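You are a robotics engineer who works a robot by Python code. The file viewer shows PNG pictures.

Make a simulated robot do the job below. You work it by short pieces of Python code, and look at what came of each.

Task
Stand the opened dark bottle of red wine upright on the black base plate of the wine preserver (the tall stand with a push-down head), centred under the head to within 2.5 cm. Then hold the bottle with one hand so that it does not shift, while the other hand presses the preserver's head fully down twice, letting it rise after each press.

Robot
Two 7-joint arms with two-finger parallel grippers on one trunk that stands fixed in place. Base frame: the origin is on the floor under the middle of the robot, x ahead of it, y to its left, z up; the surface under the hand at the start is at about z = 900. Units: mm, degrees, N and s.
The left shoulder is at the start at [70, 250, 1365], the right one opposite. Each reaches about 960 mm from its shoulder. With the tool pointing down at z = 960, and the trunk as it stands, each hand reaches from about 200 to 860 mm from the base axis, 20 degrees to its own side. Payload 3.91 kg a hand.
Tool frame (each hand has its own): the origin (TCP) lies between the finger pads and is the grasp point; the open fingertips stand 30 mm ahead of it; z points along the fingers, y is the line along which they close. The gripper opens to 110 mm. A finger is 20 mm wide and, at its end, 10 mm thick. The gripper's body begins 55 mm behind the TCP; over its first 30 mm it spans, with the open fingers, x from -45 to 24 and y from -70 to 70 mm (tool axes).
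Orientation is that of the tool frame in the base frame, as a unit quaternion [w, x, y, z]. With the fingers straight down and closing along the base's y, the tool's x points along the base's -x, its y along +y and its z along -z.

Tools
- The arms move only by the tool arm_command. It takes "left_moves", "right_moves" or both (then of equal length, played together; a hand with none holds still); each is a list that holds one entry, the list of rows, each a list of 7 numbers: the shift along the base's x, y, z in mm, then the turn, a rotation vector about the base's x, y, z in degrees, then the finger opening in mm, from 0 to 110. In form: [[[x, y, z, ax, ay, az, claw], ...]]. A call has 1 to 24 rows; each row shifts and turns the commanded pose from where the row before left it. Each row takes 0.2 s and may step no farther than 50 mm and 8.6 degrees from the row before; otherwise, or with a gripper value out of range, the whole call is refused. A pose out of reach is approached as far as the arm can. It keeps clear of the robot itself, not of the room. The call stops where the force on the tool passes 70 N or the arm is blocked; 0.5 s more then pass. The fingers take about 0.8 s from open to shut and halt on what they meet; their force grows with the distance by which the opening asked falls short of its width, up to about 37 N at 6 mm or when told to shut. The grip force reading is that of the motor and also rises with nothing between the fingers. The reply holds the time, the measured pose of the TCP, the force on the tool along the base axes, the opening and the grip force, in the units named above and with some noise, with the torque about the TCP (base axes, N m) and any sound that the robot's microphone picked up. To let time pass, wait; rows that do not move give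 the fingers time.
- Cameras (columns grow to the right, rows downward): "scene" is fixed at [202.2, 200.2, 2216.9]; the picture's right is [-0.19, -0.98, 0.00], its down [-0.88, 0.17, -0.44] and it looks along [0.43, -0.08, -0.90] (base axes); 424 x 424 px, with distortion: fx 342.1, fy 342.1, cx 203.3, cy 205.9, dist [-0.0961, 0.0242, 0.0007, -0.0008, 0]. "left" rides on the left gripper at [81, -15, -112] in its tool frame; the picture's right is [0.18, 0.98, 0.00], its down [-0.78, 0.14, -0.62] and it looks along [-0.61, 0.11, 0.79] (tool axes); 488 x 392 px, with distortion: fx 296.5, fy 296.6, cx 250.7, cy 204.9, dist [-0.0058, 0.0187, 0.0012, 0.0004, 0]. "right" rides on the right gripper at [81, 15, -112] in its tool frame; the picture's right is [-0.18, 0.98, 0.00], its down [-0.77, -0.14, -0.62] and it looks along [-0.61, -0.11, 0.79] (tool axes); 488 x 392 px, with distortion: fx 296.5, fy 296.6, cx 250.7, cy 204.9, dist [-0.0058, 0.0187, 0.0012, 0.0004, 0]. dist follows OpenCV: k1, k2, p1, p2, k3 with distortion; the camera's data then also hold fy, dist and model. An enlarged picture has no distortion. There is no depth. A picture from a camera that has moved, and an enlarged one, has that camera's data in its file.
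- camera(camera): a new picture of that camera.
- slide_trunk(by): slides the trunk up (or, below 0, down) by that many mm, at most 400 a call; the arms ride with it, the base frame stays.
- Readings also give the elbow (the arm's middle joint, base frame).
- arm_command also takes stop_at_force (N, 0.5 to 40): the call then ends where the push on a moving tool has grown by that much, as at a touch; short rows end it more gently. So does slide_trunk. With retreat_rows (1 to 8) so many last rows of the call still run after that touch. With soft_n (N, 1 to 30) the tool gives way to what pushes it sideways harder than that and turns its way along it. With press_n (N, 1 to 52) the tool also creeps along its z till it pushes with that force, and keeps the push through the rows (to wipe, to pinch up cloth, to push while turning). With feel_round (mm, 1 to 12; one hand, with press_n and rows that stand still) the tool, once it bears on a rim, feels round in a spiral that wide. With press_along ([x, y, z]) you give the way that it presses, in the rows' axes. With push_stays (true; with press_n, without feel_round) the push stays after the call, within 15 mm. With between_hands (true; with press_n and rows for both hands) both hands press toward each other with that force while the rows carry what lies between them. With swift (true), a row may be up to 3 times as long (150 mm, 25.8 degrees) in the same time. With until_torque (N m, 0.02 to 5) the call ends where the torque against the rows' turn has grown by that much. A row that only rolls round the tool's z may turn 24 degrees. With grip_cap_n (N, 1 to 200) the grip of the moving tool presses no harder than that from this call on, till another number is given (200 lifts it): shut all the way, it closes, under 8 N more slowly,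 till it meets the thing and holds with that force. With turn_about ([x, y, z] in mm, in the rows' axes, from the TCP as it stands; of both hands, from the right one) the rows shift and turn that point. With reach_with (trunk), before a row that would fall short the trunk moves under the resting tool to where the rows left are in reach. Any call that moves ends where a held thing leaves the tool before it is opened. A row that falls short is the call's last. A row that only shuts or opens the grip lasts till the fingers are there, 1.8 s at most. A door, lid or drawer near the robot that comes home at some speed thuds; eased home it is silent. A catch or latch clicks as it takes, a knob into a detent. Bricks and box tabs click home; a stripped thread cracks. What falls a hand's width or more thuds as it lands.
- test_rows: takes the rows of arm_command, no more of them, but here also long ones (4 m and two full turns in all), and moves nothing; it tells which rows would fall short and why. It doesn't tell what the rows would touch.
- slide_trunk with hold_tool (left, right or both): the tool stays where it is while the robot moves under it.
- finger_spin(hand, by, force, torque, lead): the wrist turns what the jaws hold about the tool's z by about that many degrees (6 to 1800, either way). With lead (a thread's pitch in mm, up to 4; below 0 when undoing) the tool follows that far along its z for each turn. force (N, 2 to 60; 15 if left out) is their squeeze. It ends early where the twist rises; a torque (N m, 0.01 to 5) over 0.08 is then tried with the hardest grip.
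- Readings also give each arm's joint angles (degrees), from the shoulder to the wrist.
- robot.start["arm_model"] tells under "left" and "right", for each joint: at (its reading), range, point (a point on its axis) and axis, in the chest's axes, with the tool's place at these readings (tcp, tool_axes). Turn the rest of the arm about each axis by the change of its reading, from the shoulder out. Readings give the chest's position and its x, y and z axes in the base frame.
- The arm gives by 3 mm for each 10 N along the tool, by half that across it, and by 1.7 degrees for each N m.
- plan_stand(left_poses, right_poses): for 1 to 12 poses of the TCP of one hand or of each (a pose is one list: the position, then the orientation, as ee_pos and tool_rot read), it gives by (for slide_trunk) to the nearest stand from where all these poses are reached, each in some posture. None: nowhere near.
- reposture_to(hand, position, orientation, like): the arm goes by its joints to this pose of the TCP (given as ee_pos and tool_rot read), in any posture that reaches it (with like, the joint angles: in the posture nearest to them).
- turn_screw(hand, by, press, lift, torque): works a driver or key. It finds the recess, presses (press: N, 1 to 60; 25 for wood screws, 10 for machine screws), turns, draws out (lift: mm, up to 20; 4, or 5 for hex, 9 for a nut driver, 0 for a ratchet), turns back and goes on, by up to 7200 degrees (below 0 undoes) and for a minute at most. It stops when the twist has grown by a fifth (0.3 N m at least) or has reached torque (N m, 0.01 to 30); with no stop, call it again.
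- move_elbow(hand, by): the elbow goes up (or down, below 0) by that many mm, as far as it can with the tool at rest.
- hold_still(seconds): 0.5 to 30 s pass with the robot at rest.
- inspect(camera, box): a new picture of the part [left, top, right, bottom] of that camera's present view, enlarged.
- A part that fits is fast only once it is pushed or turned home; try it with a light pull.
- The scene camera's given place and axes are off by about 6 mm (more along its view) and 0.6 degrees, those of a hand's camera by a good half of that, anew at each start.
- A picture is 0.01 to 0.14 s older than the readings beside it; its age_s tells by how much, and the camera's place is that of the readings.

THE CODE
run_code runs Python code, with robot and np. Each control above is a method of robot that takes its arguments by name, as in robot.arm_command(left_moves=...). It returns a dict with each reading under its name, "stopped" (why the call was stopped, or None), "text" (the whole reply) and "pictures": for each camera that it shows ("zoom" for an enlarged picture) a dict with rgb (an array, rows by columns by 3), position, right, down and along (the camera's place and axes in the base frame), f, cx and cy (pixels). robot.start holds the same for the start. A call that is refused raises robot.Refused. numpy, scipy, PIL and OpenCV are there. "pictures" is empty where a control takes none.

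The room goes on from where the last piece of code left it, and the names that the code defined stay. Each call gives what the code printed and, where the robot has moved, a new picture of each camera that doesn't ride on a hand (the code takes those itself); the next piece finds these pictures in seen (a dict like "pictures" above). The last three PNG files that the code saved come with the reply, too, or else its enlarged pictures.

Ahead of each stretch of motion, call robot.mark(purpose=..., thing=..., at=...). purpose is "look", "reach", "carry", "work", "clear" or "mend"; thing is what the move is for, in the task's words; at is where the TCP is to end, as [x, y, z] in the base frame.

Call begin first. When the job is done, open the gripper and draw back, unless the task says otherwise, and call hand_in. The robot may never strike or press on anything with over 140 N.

Request:
begin()

```text
The code runs in /workdir/runs/start0.
t: 0.0
left_ee_pos: [413.7, 285.8, 1671.5]
left_tool_rot: [0.001, 0.0, 1.0, -0.001]
left_wrist_force: [0.0, -0.3, 0.1]
left_ft_torque: [0.02, 0.0, 0.04]
left_width: 110.2
left_grip_force: 0.0
left_joint angles: [-6.7, 146.5, 43.8, 83.0, 148.8, -113.0, 33.4]
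left_elbow: [124.3, 461.9, 1702.4]
right_ee_pos: [411.6, -102.8, 1689.6]
right_tool_rot: [0.0, 0.0, 1.0, 0.0]
right_wrist_force: [0.3, 0.6, 0.7]
right_ft_torque: [-0.01, 0.02, 0.02]
right_width: 110.3
right_grip_force: 0.0
right_joint angles: [155.7, 21.8, -104.7, 75.6, -32.4, 115.2, -120.8]
right_elbow: [228.6, -379.7, 1708.7]
trunk travel left (down, up): [-800.0, 140.0]
chest position: [3.4, 1.6, 1364.2]
chest axes: [[1.0, -0.0004, -0.0025], [0.0004, 1.0, -0.0005], [0.0025, 0.0005, 1.0]]
at 0 s; pictures: scene
```

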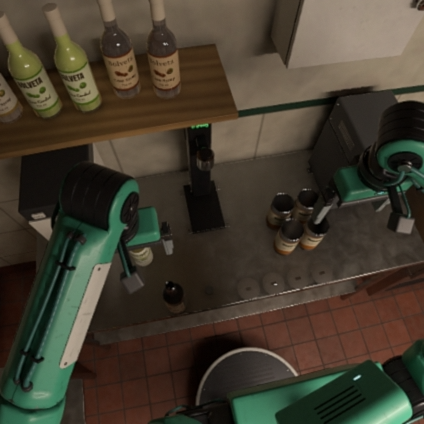

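```python
from PIL import Image
import cv2
print(robot.start.keys())
print(robot.start['arm_model'])
def save(p,name,s=1):
    im=Image.fromarray(p['rgb'])
    if s!=1: im=im.resize((int(im.width*s),int(im.height*s)),Image.LANCZOS)
    im.save(name)
sc=robot.camera(camera='scene')['pictures']['scene']
print({k:v for k,v in sc.items() if k!='rgb'})
save(sc,'sc.png',2.5)
L0=robot.camera(camera='left')['pictures']['left'];R0=robot.camera(camera='right')['pictures']['right']
save(L0,'l.png',2);save(R0,'r.png',2)
print({k:v for k,v in L0.items() if k!='rgb'})
```

```text
dict_keys(['stopped', 'text', 't', 'left_ee_pos', 'left_tool_rot', 'left_wrist_force', 'left_ft_torque', 'left_width', 'left_grip_force', 'left_joint angles', 'left_elbow', 'right_ee_pos', 'right_tool_rot', 'right_wrist_force', 'right_ft_torque', 'right_width', 'right_grip_force', 'right_joint angles', 'right_elbow', 'trunk travel left (down, up)', 'chest position', 'chest axes', 'pictures', 'arm_model'])
{'left': {'at': [-6.73, 146.55, 43.81, 83.0, 148.75, -113.02, 33.41], 'range': [[-66.0, 170.0], [-23.0, 147.0], [-147.0, 147.0], [2.0, 144.0], [-164.0, 164.0], [-115.0, 115.0], [-172.0, 172.0]], 'point': [[66.5, 173.7, 0.6], [66.5, 249.3, 0.6], [78.0, 315.3, 100.1], [120.0, 458.0, 338.2], [210.8, 410.4, 400.7], [403.7, 283.0, 500.0], [404.0, 283.0, 445.0]], 'axis': [[0.0, -1.0, -0.0005], [0.9934, 0.0001, -0.1147], [-0.0957, -0.5508, -0.8292], [0.642, 0.6024, -0.4743], [-0.7667, 0.5063, -0.3948], [-0.5501, -0.8351, -0.0027], [-0.005, 0.0, 1.0]], 'slides': [False, False, False, False, False, False, False], 'tcp': [404.7, 283.0, 310.0], 'tool_axes': [[-1.0, -0.0007, -0.005], [-0.0007, 1.0, 0.0], [0.005, 0.0, -1.0]]}, 'right': {'at': [155.73, 21.81, -104.75, 75.64, -32.4, 115.15, -120.75], 'range': [[-66.0, 170.0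], [-23.0, 147.0], [-147.0, 147.0], [2.0, 144.0], [-164.0, 164.0], [-115.0, 115.0], [-172.0, 172.0]], 'point': [[66.5, -175.1, 0.4], [66.5, -250.7, 0.4], [112.1, -295.4, 102.0], [225.9, -381.6, 343.7], [286.0, -301.2, 409.6], [402.1, -105.6, 517.1], [402.3, -105.5, 462.1]], 'axis': [[0.0, -1.0, -0.0005], [0.9127, 0.0002, -0.4087], [0.3794, -0.372, 0.8471], [-0.844, 0.2361, 0.4817], [0.4614, 0.7775, 0.4274], [-0.8592, 0.5117, -0.0033], [0.0042, 0.0006, -1.0]], 'slides': [False, False, False, False, False, False, False], 'tcp': [402.9, -105.5, 327.1], 'tool_axes': [[-1.0, 0.0004, -0.0042], [0.0004, 1.0, 0.0006], [0.0042, 0.0006, -1.0]]}}
{'position': array([ 202.2,  200.2, 2216.9]), 'right': array([-0.1884, -0.9821,  0.    ]), 'down': array([-0.8816,  0.1691, -0.4406]), 'along': array([ 0.4327, -0.083 , -0.8977]), 'f': 342.1, 'cx': 203.3, 'cy': 205.9, 'fy': 342.1, 'dist': array([-0.0961,  0.0242,  0.0007, -0.0008,  0.    ]), 'model': 'radial', 'age_s': 0.09}
{'position': array([ 331.2,  269.9, 1784.3]), 'right': array([-0.177 ,  0.9842, -0.002 ]), 'down': array([0.7761, 0.1408, 0.6145]), 'along': array([ 0.6052,  0.1072, -0.7888]), 'f': 296.5, 'cx': 250.7, 'cy': 204.9, 'fy': 296.6, 'dist': array([-0.0058,  0.0187,  0.0012,  0.0004,  0.    ]), 'model': 'radial', 'age_s': 0.039}
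at 0 s; pictures: sc.png, l.png, r.png
```

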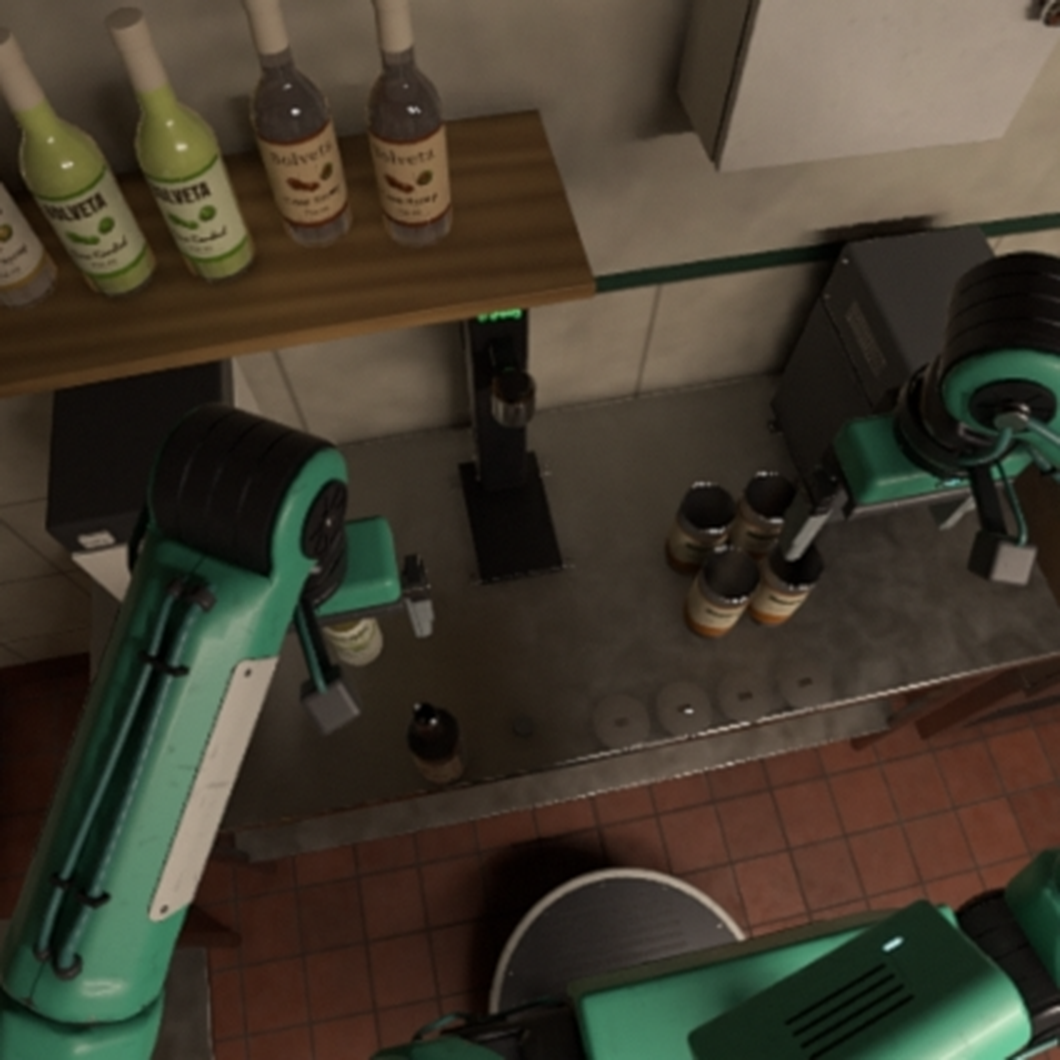

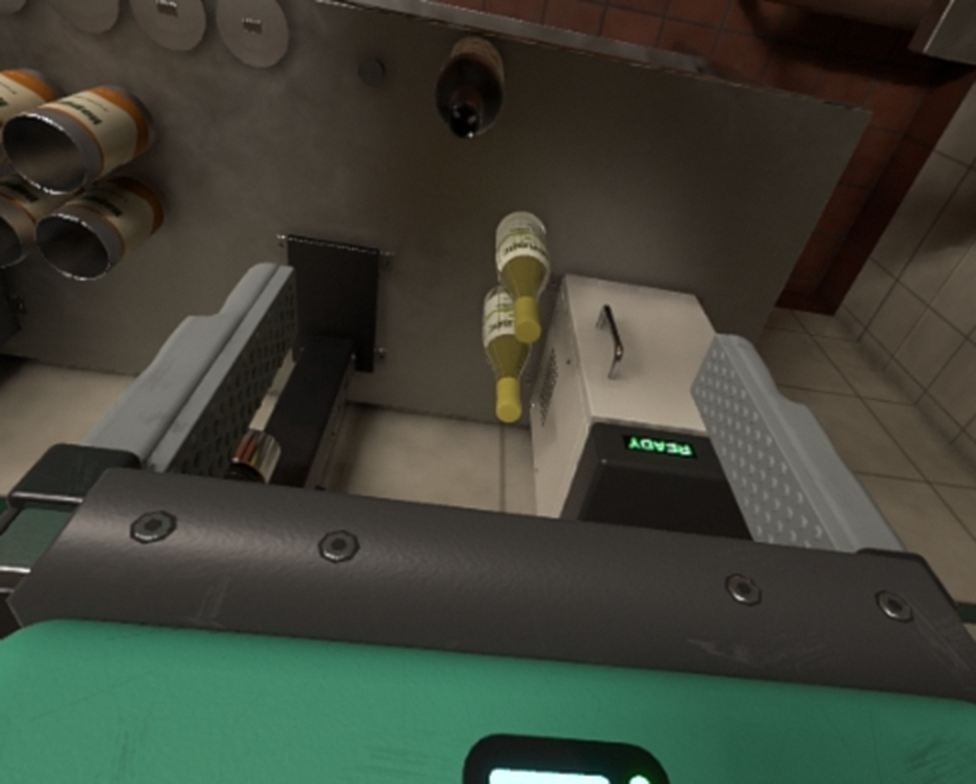

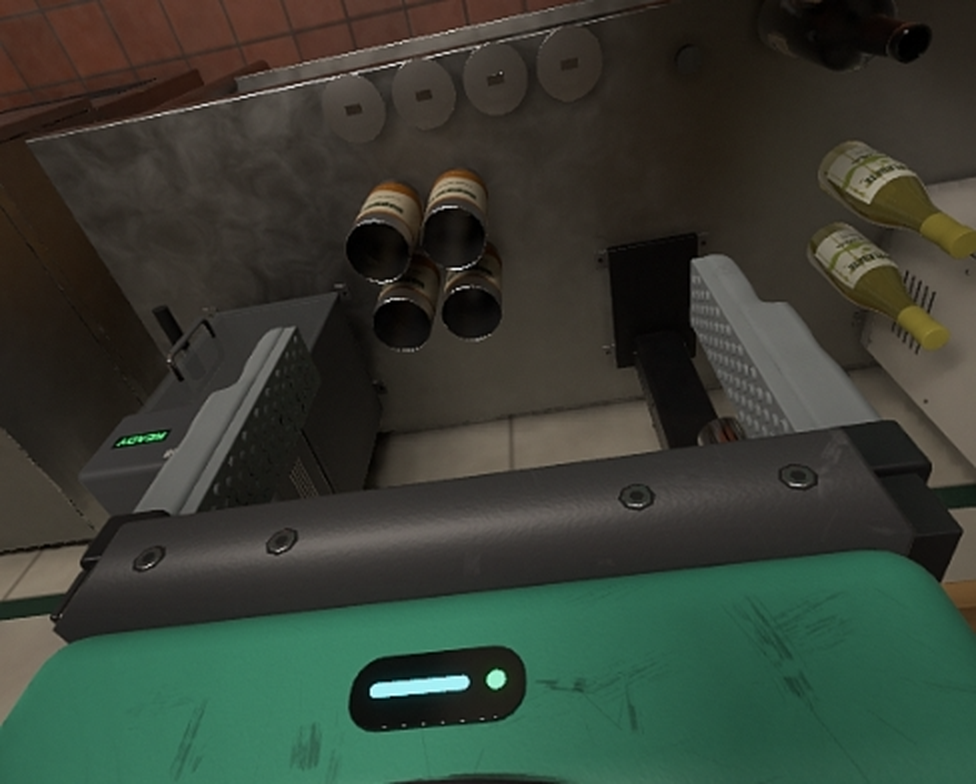

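```python
def zoom(cam,box,name,g=1.0,s=1):
    z=robot.inspect(camera=cam,box=box)['pictures']['zoom']
    rgb=(255*(z['rgb']/255.)**g).astype(np.uint8)
    im=Image.fromarray(rgb)
    if s!=1: im=im.resize((int(im.width*s),int(im.height*s)),Image.LANCZOS)
    im.save(name)
    return z
z1=zoom('scene',[150,115,270,240],'z1.png',0.6,2)
z2=zoom('scene',[140,260,225,330],'z2.png',0.6,2)
z3=zoom('scene',[175,115,235,185],'z3.png',0.6,2)
print({k:v for k,v in z1.items() if k!='rgb'},z1['rgb'].shape,z2['rgb'].shape,z3['rgb'].shape)
```

```text
{'position': array([ 202.2,  200.2, 2216.9]), 'right': array([-0.1884, -0.9821,  0.    ]), 'down': array([-0.8816,  0.1691, -0.4406]), 'along': array([ 0.4327, -0.083 , -0.8977]), 'f': 1148.9, 'cx': 188.8, 'cy': 308.8, 'age_s': 0.09} (424, 424, 3) (424, 424, 3) (424, 424, 3)
at 0 s; pictures: z1.png, z2.png, z3.png
```

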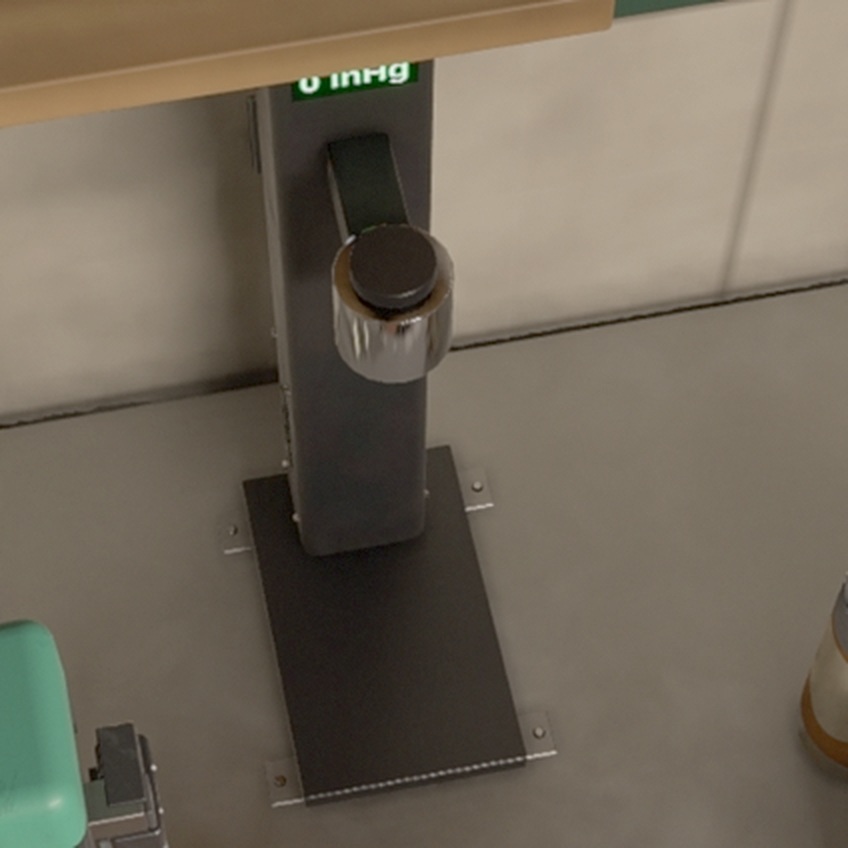

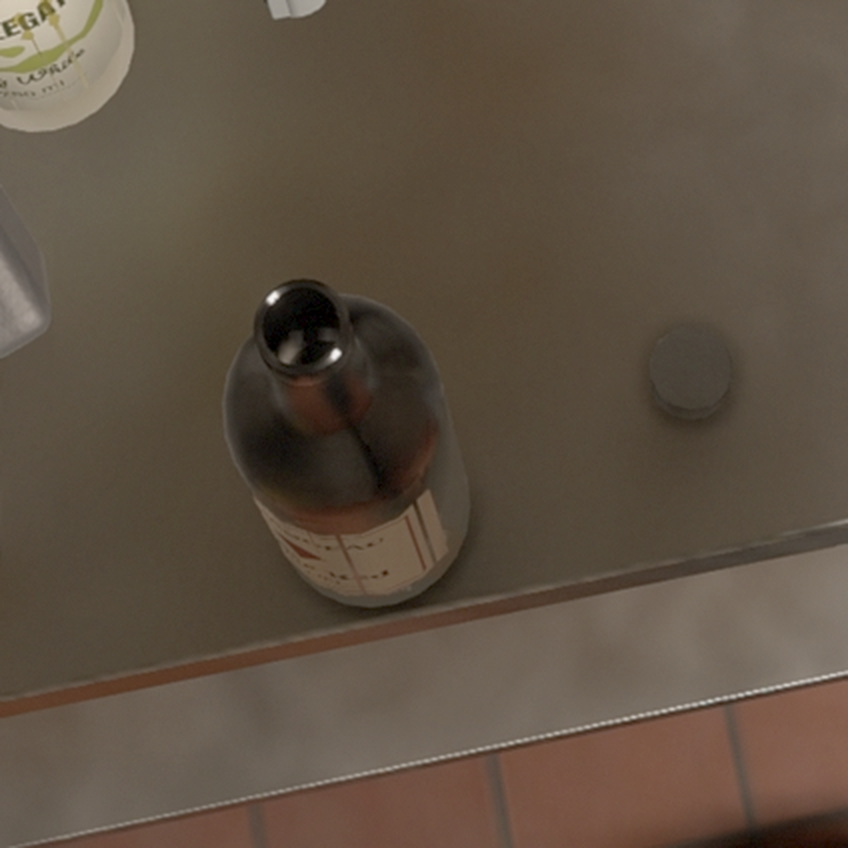

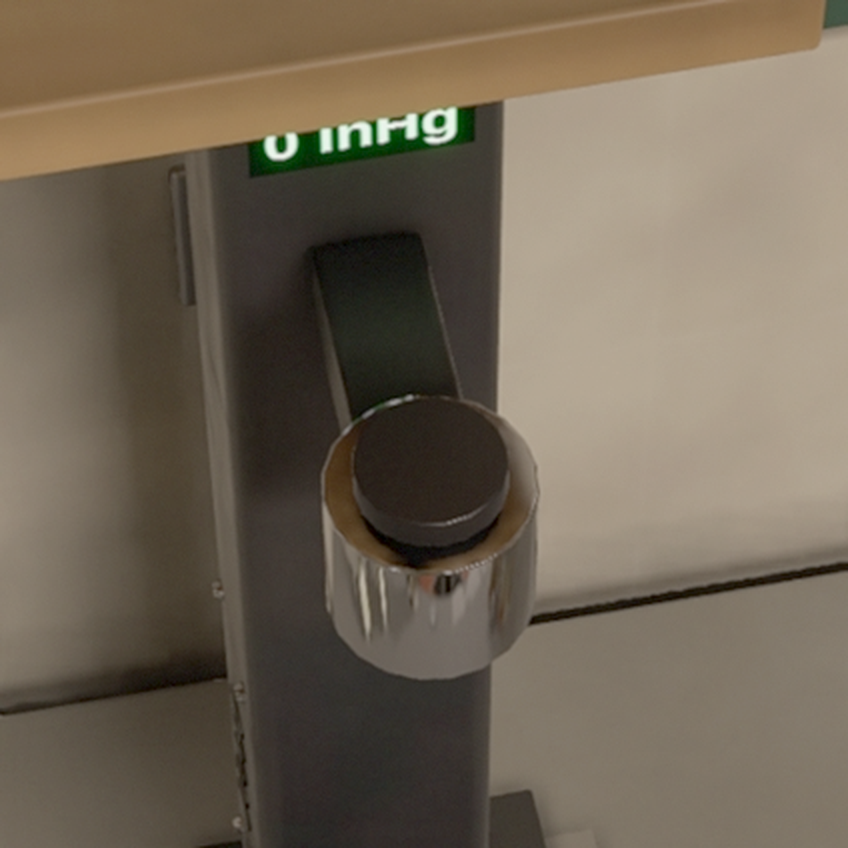

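```python
zl1=zoom('left',[195,0,285,80],'z1.png',0.55,2)
zl2=zoom('left',[90,105,230,250],'z2.png',0.55,2)
zr1=zoom('right',[370,0,475,60],'z3.png',0.55,2)
print(zl1['rgb'].shape)
```

```text
(392, 488, 3)
at 0 s; pictures: z1.png, z2.png, z3.png
```

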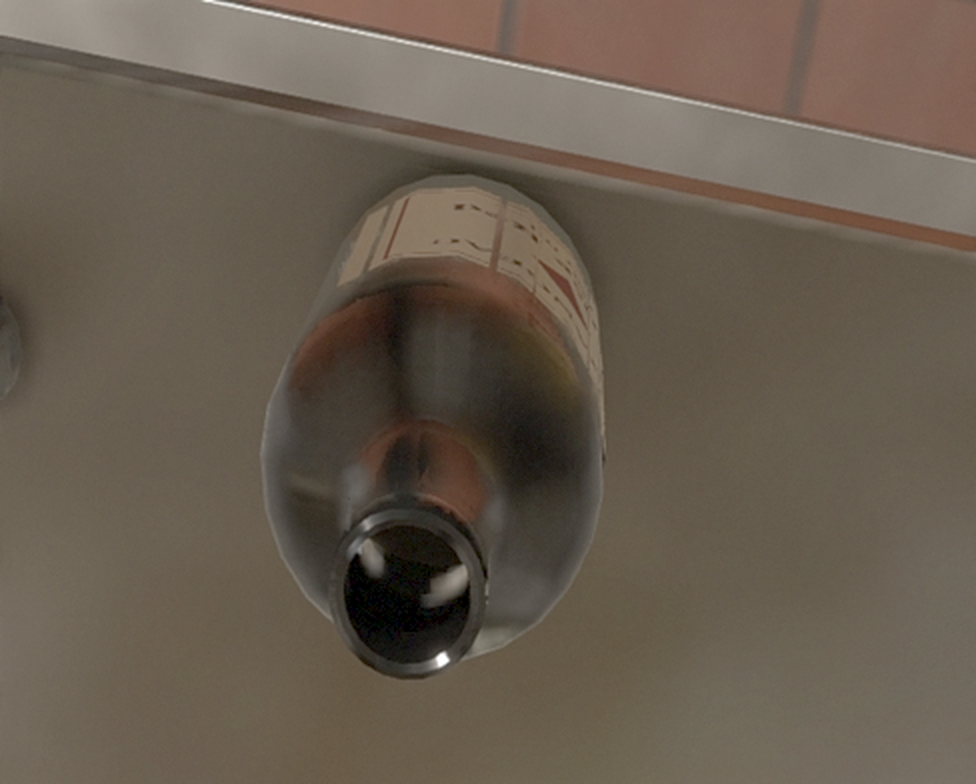

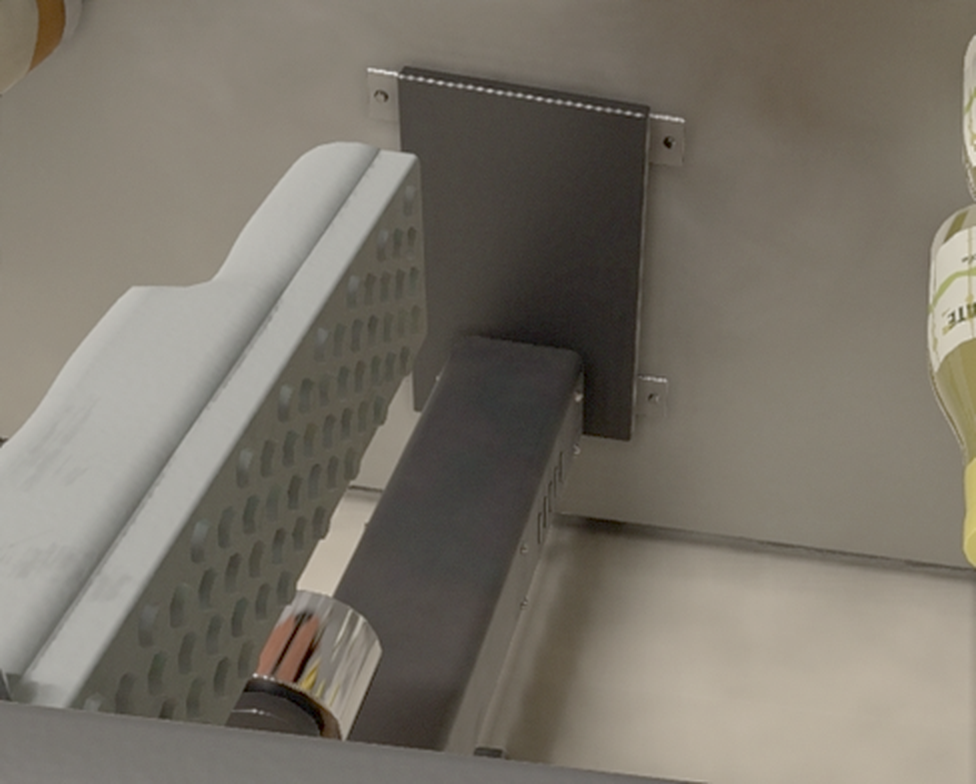

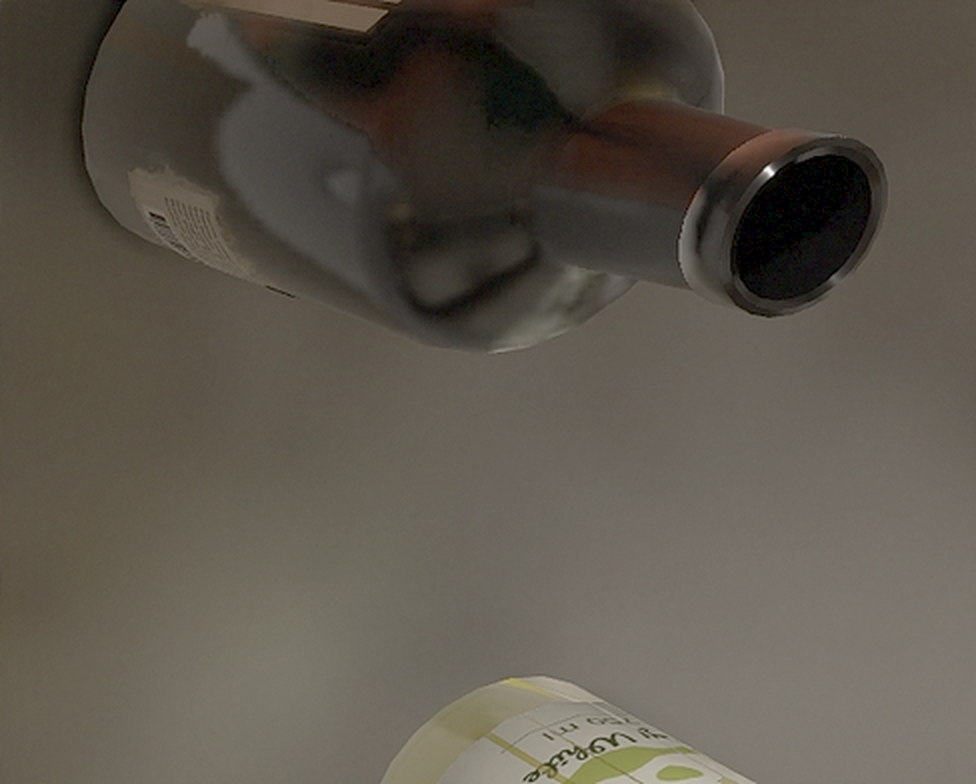

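```python
zr2=zoom('right',[285,105,405,230],'z1.png',0.55,2)
zs4=zoom('scene',[0,0,280,200],'z2.png',0.7,2)
```

```text
at 0 s; pictures: z1.png, z2.png
```

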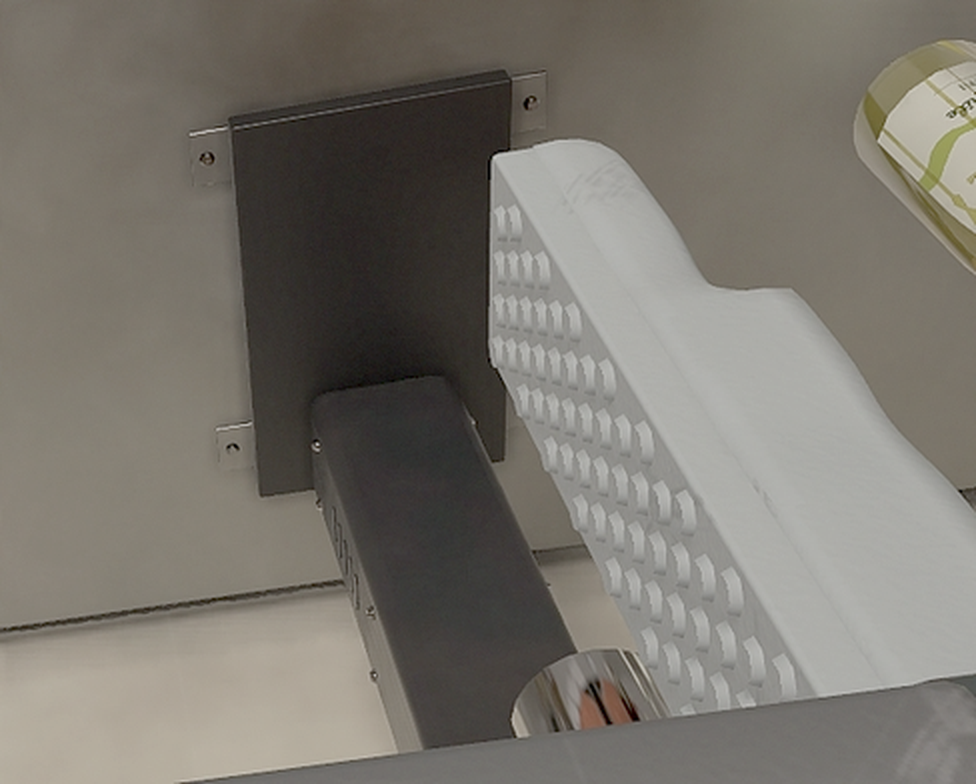

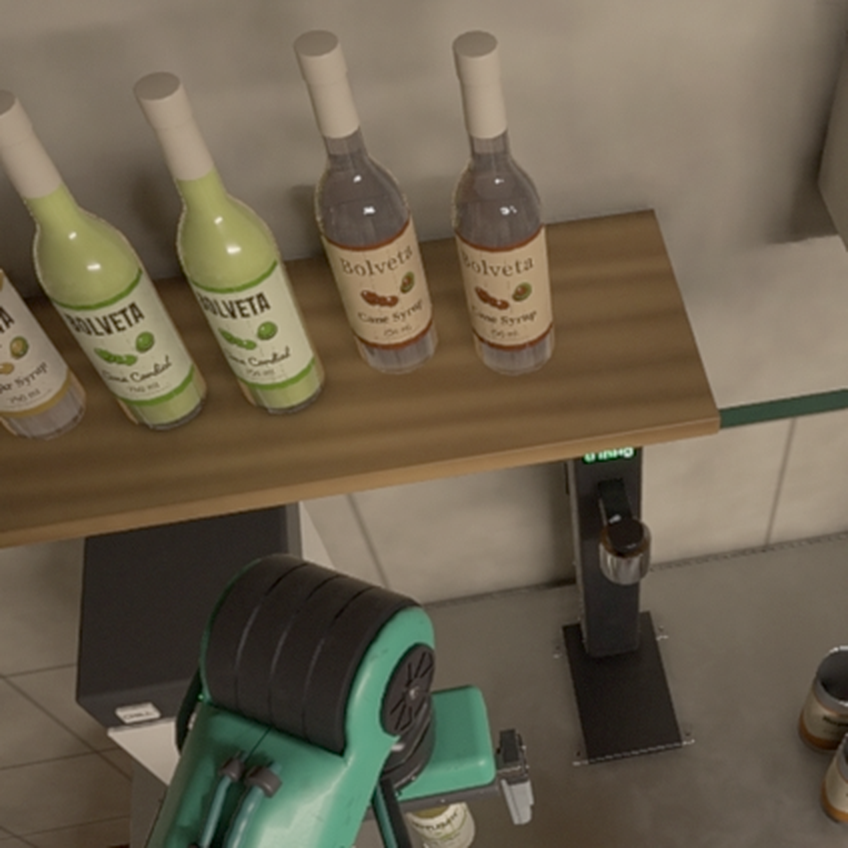

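```python
np.set_printoptions(precision=1,suppress=True)
def ray(p,u,v,s=2):
    u=(u+.5)/s-.5;v=(v+.5)/s-.5
    fy=p.get('fy',p['f'])
    if 'dist' in p:
        K=np.array([[p['f'],0,p['cx']],[0,fy,p['cy']],[0,0,1]])
        x,y=cv2.undistortPoints(np.array([[[u,v]]],float),K,np.array(p['dist'],float))[0,0]
    else: x=(u-p['cx'])/p['f'];y=(v-p['cy'])/fy
    d=np.array(p['along'])+x*np.array(p['right'])+y*np.array(p['down'])
    return np.array(p['position'],float),d/np.linalg.norm(d)
def tri(*rs):
    A=np.zeros((3,3));b=np.zeros(3)
    for o,d in rs:
        M=np.eye(3)-np.outer(d,d);A+=M;b+=M@o
    P=np.linalg.solve(A,b)
    return P,np.array([np.linalg.norm(np.cross(P-o,d)) for o,d in rs])
def atz(r,z):
    o,d=r;return o+d*(z-o[2])/d[2]
def proj(p,P,s=2):
    q=np.array(P,float)-p['position']
    x=q@p['right']/(q@p['along']);y=q@p['down']/(q@p['along'])
    if 'dist' in p:
        k1,k2,p1,p2,k3=p['dist'];r2=x*x+y*y
        x,y=x*(1+k1*r2+k2*r2*r2)+2*p1*x*y+p2*(r2+2*x*x),y*(1+k1*r2+k2*r2*r2)+p1*(r2+2*y*y)+2*p2*x*y
    return (np.stack([p['f']*x+p['cx'],p.get('fy',p['f'])*y+p['cy']],-1)+.5)*s-.5
print('screw FL',tri(ray(z1,280,780),ray(zl2,668,142),ray(zr2,531,102)))
print('screw FR',tri(ray(z1,539,733),ray(zl2,381,96),ray(zr2,207,158)))
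print('screw BL',tri(ray(z1,233,531),ray(zl2,654,397)))
print('screw BR',tri(ray(z1,477,486),ray(zr2,233,448)))
print('plate FL',tri(ray(z1,304,797),ray(zl2,647,115),ray(zr2,510,80)))
print('plate FR',tri(ray(z1,524,757),ray(zl2,400,77),ray(zr2,232,127)))
print('plate BL',tri(ray(z1,243,481),ray(zl2,630,440),ray(zr2,504,461)))
print('plate BR',tri(ray(z1,449,446),ray(zl2,415,410),ray(zr2,260,496)))
print('mouth',tri(ray(z2,303,327),ray(zl1,408,592),ray(zr1,803,226)))
print('mouth LR',tri(ray(zl1,408,592),ray(zr1,803,226)))
print('cap',tri(ray(z2,690,368),ray(L0,371,71),ray(R0,689,58)))
print('white1 top',tri(ray(L0,527,329),ray(R0,963,241)))
print('white2 top',tri(ray(L0,508,409),ray(R0,934,335)))
for z in [1250,1280,1310,1340]: print(z,atz(ray(z3,431,461),z),atz(ray(z3,431,483),z),atz(ray(z3,430,590),z))
for z in [1350,1400,1450,1500,1550,1600]: print('shelf',z,atz(ray(zs4,719,415),z),atz(ray(zs4,654,210),z),atz(ray(zs4,0,530),z))
print('wall',atz(ray(z1,600,323),900),atz(ray(z1,100,410),900))
print('column',atz(ray(z1,308,556),910),atz(ray(z1,423,538),910))
```

```text
screw FL (array([745.4, 158.4, 902.2]), array([6.7, 3.6, 3.4]))
screw FR (array([744.5,  -4.6, 906.4]), array([6.8, 3.7, 3.4]))
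screw BL (array([887.9, 164.3, 958.3]), array([4.1, 4.1]))
screw BR (array([917.7,  -3.7, 911.8]), array([4.2, 4.2]))
plate FL (array([729.1, 146.2, 907.6]), array([6.5, 3. , 3.7]))
plate FR (array([728.1,   8.6, 911.9]), array([6.7, 4. , 2.9]))
plate BL (array([951.8, 146.8, 915.4]), array([7.1, 4.2, 4. ]))
plate BR (array([950.9,   9.6, 917.3]), array([6.9, 4.7, 3.4]))
mouth (array([ 460.5,  255.8, 1183.7]), array([5.9, 2. , 3.9]))
mouth LR (array([ 463.4,  256.4, 1184. ]), array([1., 1.]))
cap (array([480.5, 125.5, 921.6]), array([5.3, 1.7, 3.6]))
white1 top (array([ 672.5,  360.2, 1174.6]), array([1.5, 1.5]))
white2 top (array([ 791.6,  359.6, 1176.7]), array([1.8, 1.8]))
1250 [ 865.2   64.9 1250. ] [ 857.9   66.4 1250. ] [ 822.6   73.5 1250. ]
1280 [ 844.7   69.1 1280. ] [ 837.5   70.5 1280. ] [ 803.4   77.5 1280. ]
1310 [ 824.1   73.3 1310. ] [ 817.2   74.7 1310. ] [ 784.1   81.4 1310. ]
1340 [ 803.5   77.5 1340. ] [ 796.8   78.8 1340. ] [ 764.9   85.3 1340. ]
shelf 1350 [ 935.2  -56.1 1350. ] [1284.2  -52.9 1350. ] [ 925.8  736.5 1350. ]
shelf 1400 [ 892.9  -41.3 1400. ] [1221.8  -38.3 1400. ] [ 884.1  705.5 1400. ]
shelf 1450 [ 850.7  -26.5 1450. ] [1159.4  -23.7 1450. ] [ 842.4  674.6 1450. ]
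shelf 1500 [ 808.4  -11.7 1500. ] [1097.    -9.1 1500. ] [ 800.6  643.7 1500. ]
shelf 1550 [ 766.1    3.1 1550. ] [1034.6    5.5 1550. ] [ 758.9  612.7 1550. ]
shelf 1600 [ 723.8   17.8 1600. ] [ 972.2   20.1 1600. ] [ 717.2  581.8 1600. ]
wall [1028.4 -112.2  900. ] [1024.1  231.7  900. ]
column [884.2 115.2 910. ] [883.2  40.1 910. ]
at 0 s; pictures: none, as the robot has not moved
```

```python
zs5=zoom('scene',[225,180,345,305],'z1.png',0.6,2)
zl5=zoom('left',[0,0,170,145],'z2.png',0.6,2)
zr5=zoom('right',[150,0,360,185],'z3.png',0.6,2)
```

```text
at 0 s; pictures: z1.png, z2.png, z3.png
```

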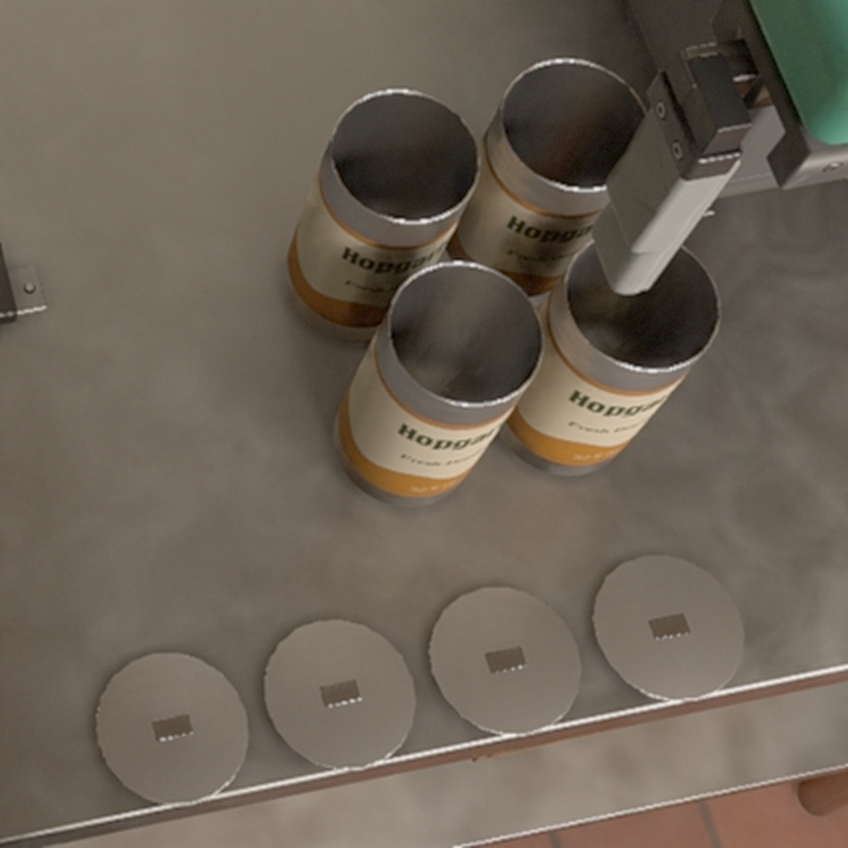

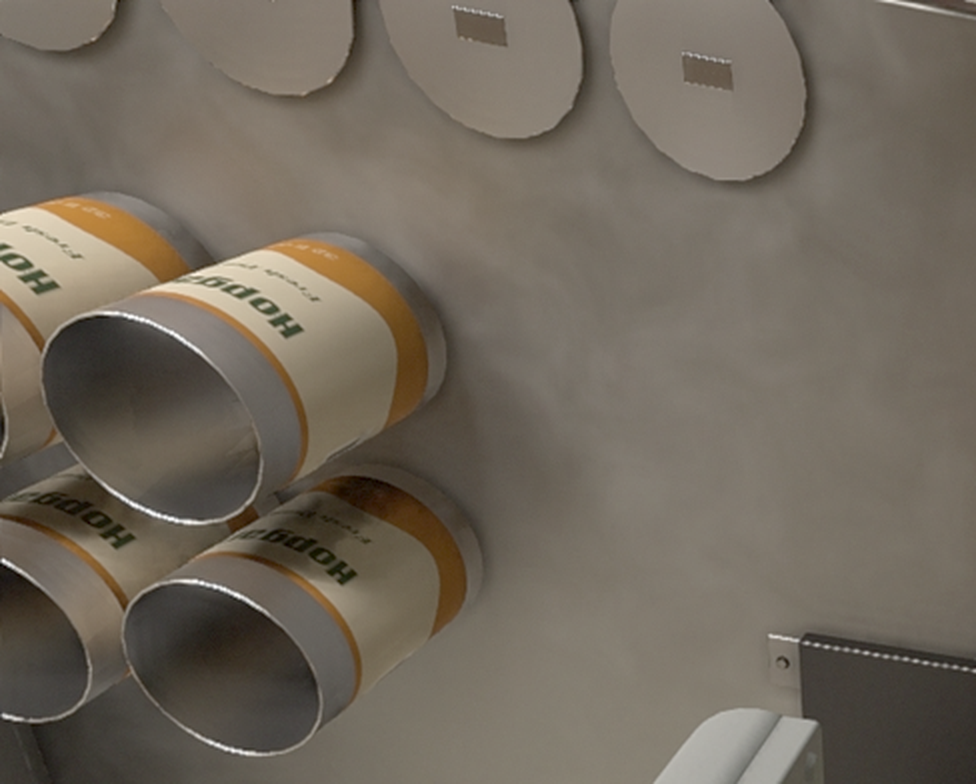

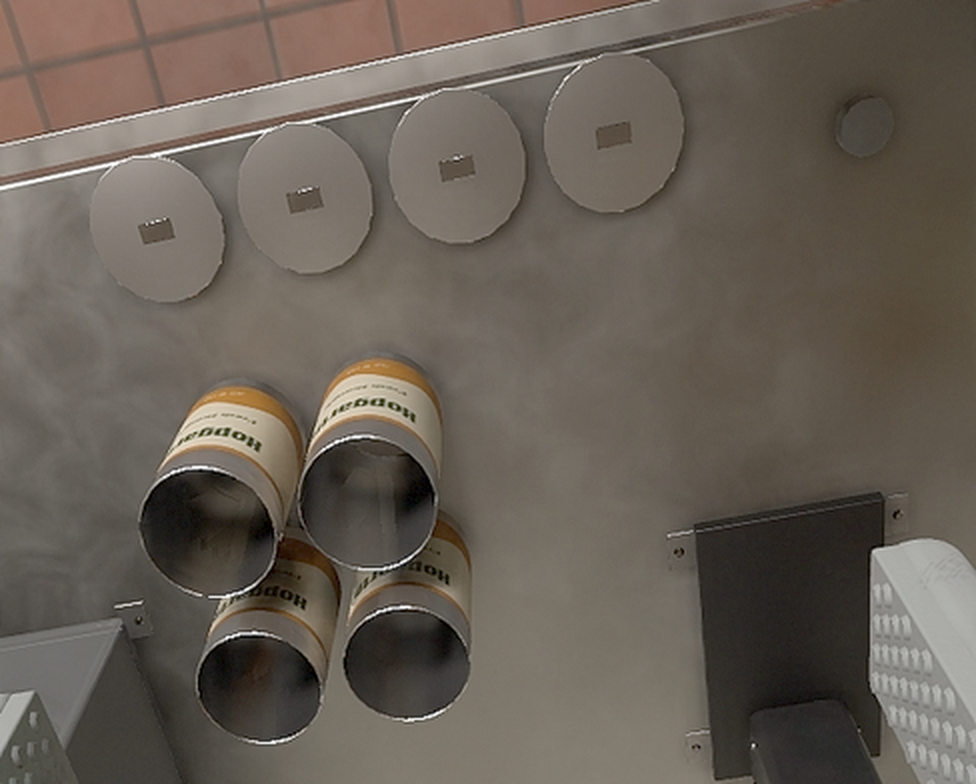

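```python
from scipy.optimize import least_squares
from scipy.spatial.transform import Rotation as Rot
obs={
'sFL':[('s',z1,280,780),('l',zl2,668,142),('r',zr2,531,102)],
'sFR':[('s',z1,539,733),('l',zl2,381,96),('r',zr2,207,158)],
'sBL':[('s',z1,233,531),('l',zl2,654,397)],
'sBR':[('s',z1,477,486),('r',zr2,233,448)],
'pFL':[('s',z1,304,797),('l',zl2,647,115),('r',zr2,510,80)],
'pFR':[('s',z1,524,757),('l',zl2,400,77),('r',zr2,232,127)],
'pBL':[('s',z1,243,481),('l',zl2,630,440),('r',zr2,504,461)],
'pBR':[('s',z1,449,446),('l',zl2,415,410),('r',zr2,260,496)],
'mouth':[('s',z2,303,327),('l',zl1,408,592),('r',zr1,803,226)],
'cap':[('s',z2,690,368),('l',L0,371,71),('r',zr5,867,127)],
'lid1':[('s',zs5,172,727),('l',zl5,707,72),('r',zr5,614,136)],
'lid2':[('s',zs5,340,692),('l',zl5,480,27),('r',zr5,457,168)],
'lid3':[('s',zs5,505,659),('r',zr5,305,199)],
'lid4':[('s',zs5,669,626),('r',zr5,157,231)],
'can1':[('s',zs5,465,334),('l',zl5,152,418),('r',zr5,368,502)],
'can2':[('s',zs5,404,156),('l',zl5,222,667),('r',zr5,407,662)],
'can3':[('s',zs5,642,303),('r',zr5,209,532)],
'can4':[('s',zs5,574,125),('r',zr5,260,687)],
}
def corr(p,x):
    # x: camera frame translation (mm), rot (deg)
    M=np.array([p['right'],p['down'],p['along']]).T
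    M2=M@Rot.from_rotvec(np.radians(x[3:])).as_matrix()
    q=dict(p);q['position']=p['position']+M@x[:3];q['right'],q['down'],q['along']=M2.T
    return q
def BA(obs,extra=None):
    names=list(obs)
    x0=np.concatenate([np.zeros(18)]+[tri(*[ray(p,u,v) for c,p,u,v in obs[n]])[0] for n in names])
    def res(x):
        C={'s':x[:6],'l':x[6:12],'r':x[12:18]}
        P={n:x[18+3*i:21+3*i] for i,n in enumerate(names)}
        r=[x[:6]/[4,4,7,.4,.4,.4],x[6:12]/[2.2,2.2,3,.25,.25,.25],x[12:18]/[2.2,2.2,3,.25,.25,.25]]
        for n in names:
            for c,p,u,v in obs[n]:
                r.append((proj(corr(p,C[c]),P[n])-[u,v])/max(1.5,p['f']*2*0.0006))
        zs=np.array([P[n][2] for n in ['sFL','sFR','sBL','sBR']]);r.append((zs-zs.mean())/.3);r.append([(zs.mean()-904)/4])
        zl=np.array([P[n][2] for n in ['lid1','lid2','lid3','lid4']]);r.append((zl-zl.mean())/.3);r.append([(zl.mean()-zs.mean())/4])
        zp=np.array([P[n][2] for n in ['pFL','pFR','pBL','pBR']]);r.append((zp-zp.mean())/.3)
        return np.concatenate(r)
    s=least_squares(res,x0);x=s.x
    print('cost',s.cost,len(s.fun),np.abs(s.fun).max())
    return {'s':x[:6],'l':x[6:12],'r':x[12:18]},{n:x[18+3*i:21+3*i] for i,n in enumerate(names)}
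C,P=BA(obs)
for k in C: print(k,np.round(C[k],2).tolist())
for k in P: print(k,P[k])
def cr(c,p,u,v,s=2): return ray(corr(p,C[c]),u,v,s)
for z in [1250,1280,1310,1340]: print(z,atz(cr('s',z3,431,461),z),atz(cr('s',z3,431,483),z),atz(cr('s',z3,430,590),z))
print('head bottom front edge',[atz(cr('r',zr2,600,649),z) for z in (1200,1250,1280)],[atz(cr('l',zl2,310,591),z) for z in (1200,1250,1280)])
```

```text
cost 11.498789492907548 128 1.728335442129097
s [-0.63, -0.34, 1.46, 0.32, -0.15, 0.26]
l [-0.94, -1.84, 4.06, -0.02, 0.13, 0.1]
r [0.73, 1.69, -5.19, 0.11, 0.08, -0.04]
sFL [747.5 161.6 903. ]
sFR [748.2  -1.8 903. ]
sBL [926.1 162.4 903. ]
sBR [927.8  -0.9 903. ]
pFL [730.7 149.3 909.4]
pFR [731.4  11.5 909.4]
pBL [958.5 150.  909.5]
pBR [958.6  11.7 909.5]
mouth [ 460.8  257.6 1190.9]
cap [482.9 129.1 927.2]
lid1 [463.4 -21.2 905.4]
lid2 [ 463.8 -121.3  905.4]
lid3 [ 464.  -220.8  905.4]
lid4 [ 464.7 -321.   905.4]
can1 [ 602.6 -199.3 1080. ]
can2 [ 712.1 -198.7 1080.2]
can3 [ 601.2 -297.4 1084. ]
can4 [ 713.6 -298.8 1078.7]
1250 [ 873.7   66.2 1250. ] [ 866.3   67.7 1250. ] [ 830.9   75.  1250. ]
1280 [ 852.9   70.4 1280. ] [ 845.7   71.8 1280. ] [ 811.4   78.9 1280. ]
1310 [ 832.1   74.5 1310. ] [ 825.1   75.9 1310. ] [ 791.9   82.8 1310. ]
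1340 [ 811.2   78.7 1340. ] [ 804.5   80.1 1340. ] [ 772.4   86.7 1340. ]
head bottom front edge [array([ 857.2,  114.9, 1200. ]), array([ 813.8,   98.2, 1250. ]), array([ 787.7,   88.2, 1280. ])] [array([ 862.7,   45.2, 1200. ]), array([ 817. ,   64.5, 1250. ]), array([ 789.6,   76.1, 1280. ])]
at 0 s; pictures: none, as the robot has not moved
```

```python
from PIL import ImageDraw
def overlay(c,p,circles,name,g=0.55,s=2):
    im=Image.fromarray((255*(p['rgb']/255.)**g).astype(np.uint8));im=im.resize((im.width*s,im.height*s),Image.LANCZOS)
    d=ImageDraw.Draw(im);q=corr(p,C[c]) if c else p
    t=np.linspace(0,2*np.pi,60)
    for x,y,z,r in circles:
        uv=proj(q,np.stack([x+r*np.cos(t),y+r*np.sin(t),z+0*t],1),s)
        d.line([tuple(a) for a in uv],fill=(0,255,255),width=1)
    im.save(name)
bc=[(461,257.6,900,38),(461,257.6,1080,38),(461,257.6,1191,15)]
overlay('r',zr1,bc,'z1.png');overlay('s',z2,bc,'z2.png')
overlay('s',z3,[(803,80.4,1352,20),(803,80.4,1335,28),(803,80.4,1290,28)],'z3.png')
print('side table',atz(cr('s',sc,208,948,2.5),900))
print('counter edge',atz(cr('s',z2,400,615),900))
AM=robot.start['arm_model']
def fk(h,q,chest=np.array([3.4,1.6,1364.2])):
    m=AM[h];R=np.eye(3);t=np.zeros(3);pts=[]
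    for i in range(7):
        p=np.array(m['point'][i]);a=np.array(m['axis'][i]);a=a/np.linalg.norm(a)
        pts.append(R@p+t+chest)
        Ri=Rot.from_rotvec(a*np.radians(q[i]-m['at'][i])).as_matrix()
        t=R@(p-Ri@p)+t;R=R@Ri
    return R@np.array(m['tcp'])+t+chest,R@np.array(m['tool_axes']).T,np.array(pts)
def toolR(yaw,pitch):
    return Rot.from_euler('z',yaw,degrees=True)*Rot.from_euler('y',90+pitch,degrees=True)
def q2R(q): return Rot.from_quat([q[1],q[2],q[3],q[0]])
def R2q(R): x,y,z,w=R.as_quat();return [w,x,y,z]
print(fk('left',AM['left']['at'])[:2]); print(toolR(0,90).as_matrix())
```

```text
side table [259.6 628.4 900. ]
counter edge [419.  253.5 900. ]
(array([ 408.1,  284.6, 1674.2]), array([[-1., -0.,  0.],
       [-0.,  1.,  0.],
       [-0.,  0., -1.]]))
[[-1.  0.  0.]
 [ 0.  1.  0.]
 [-0.  0. -1.]]
at 0 s; pictures: z1.png, z2.png, z3.png
```

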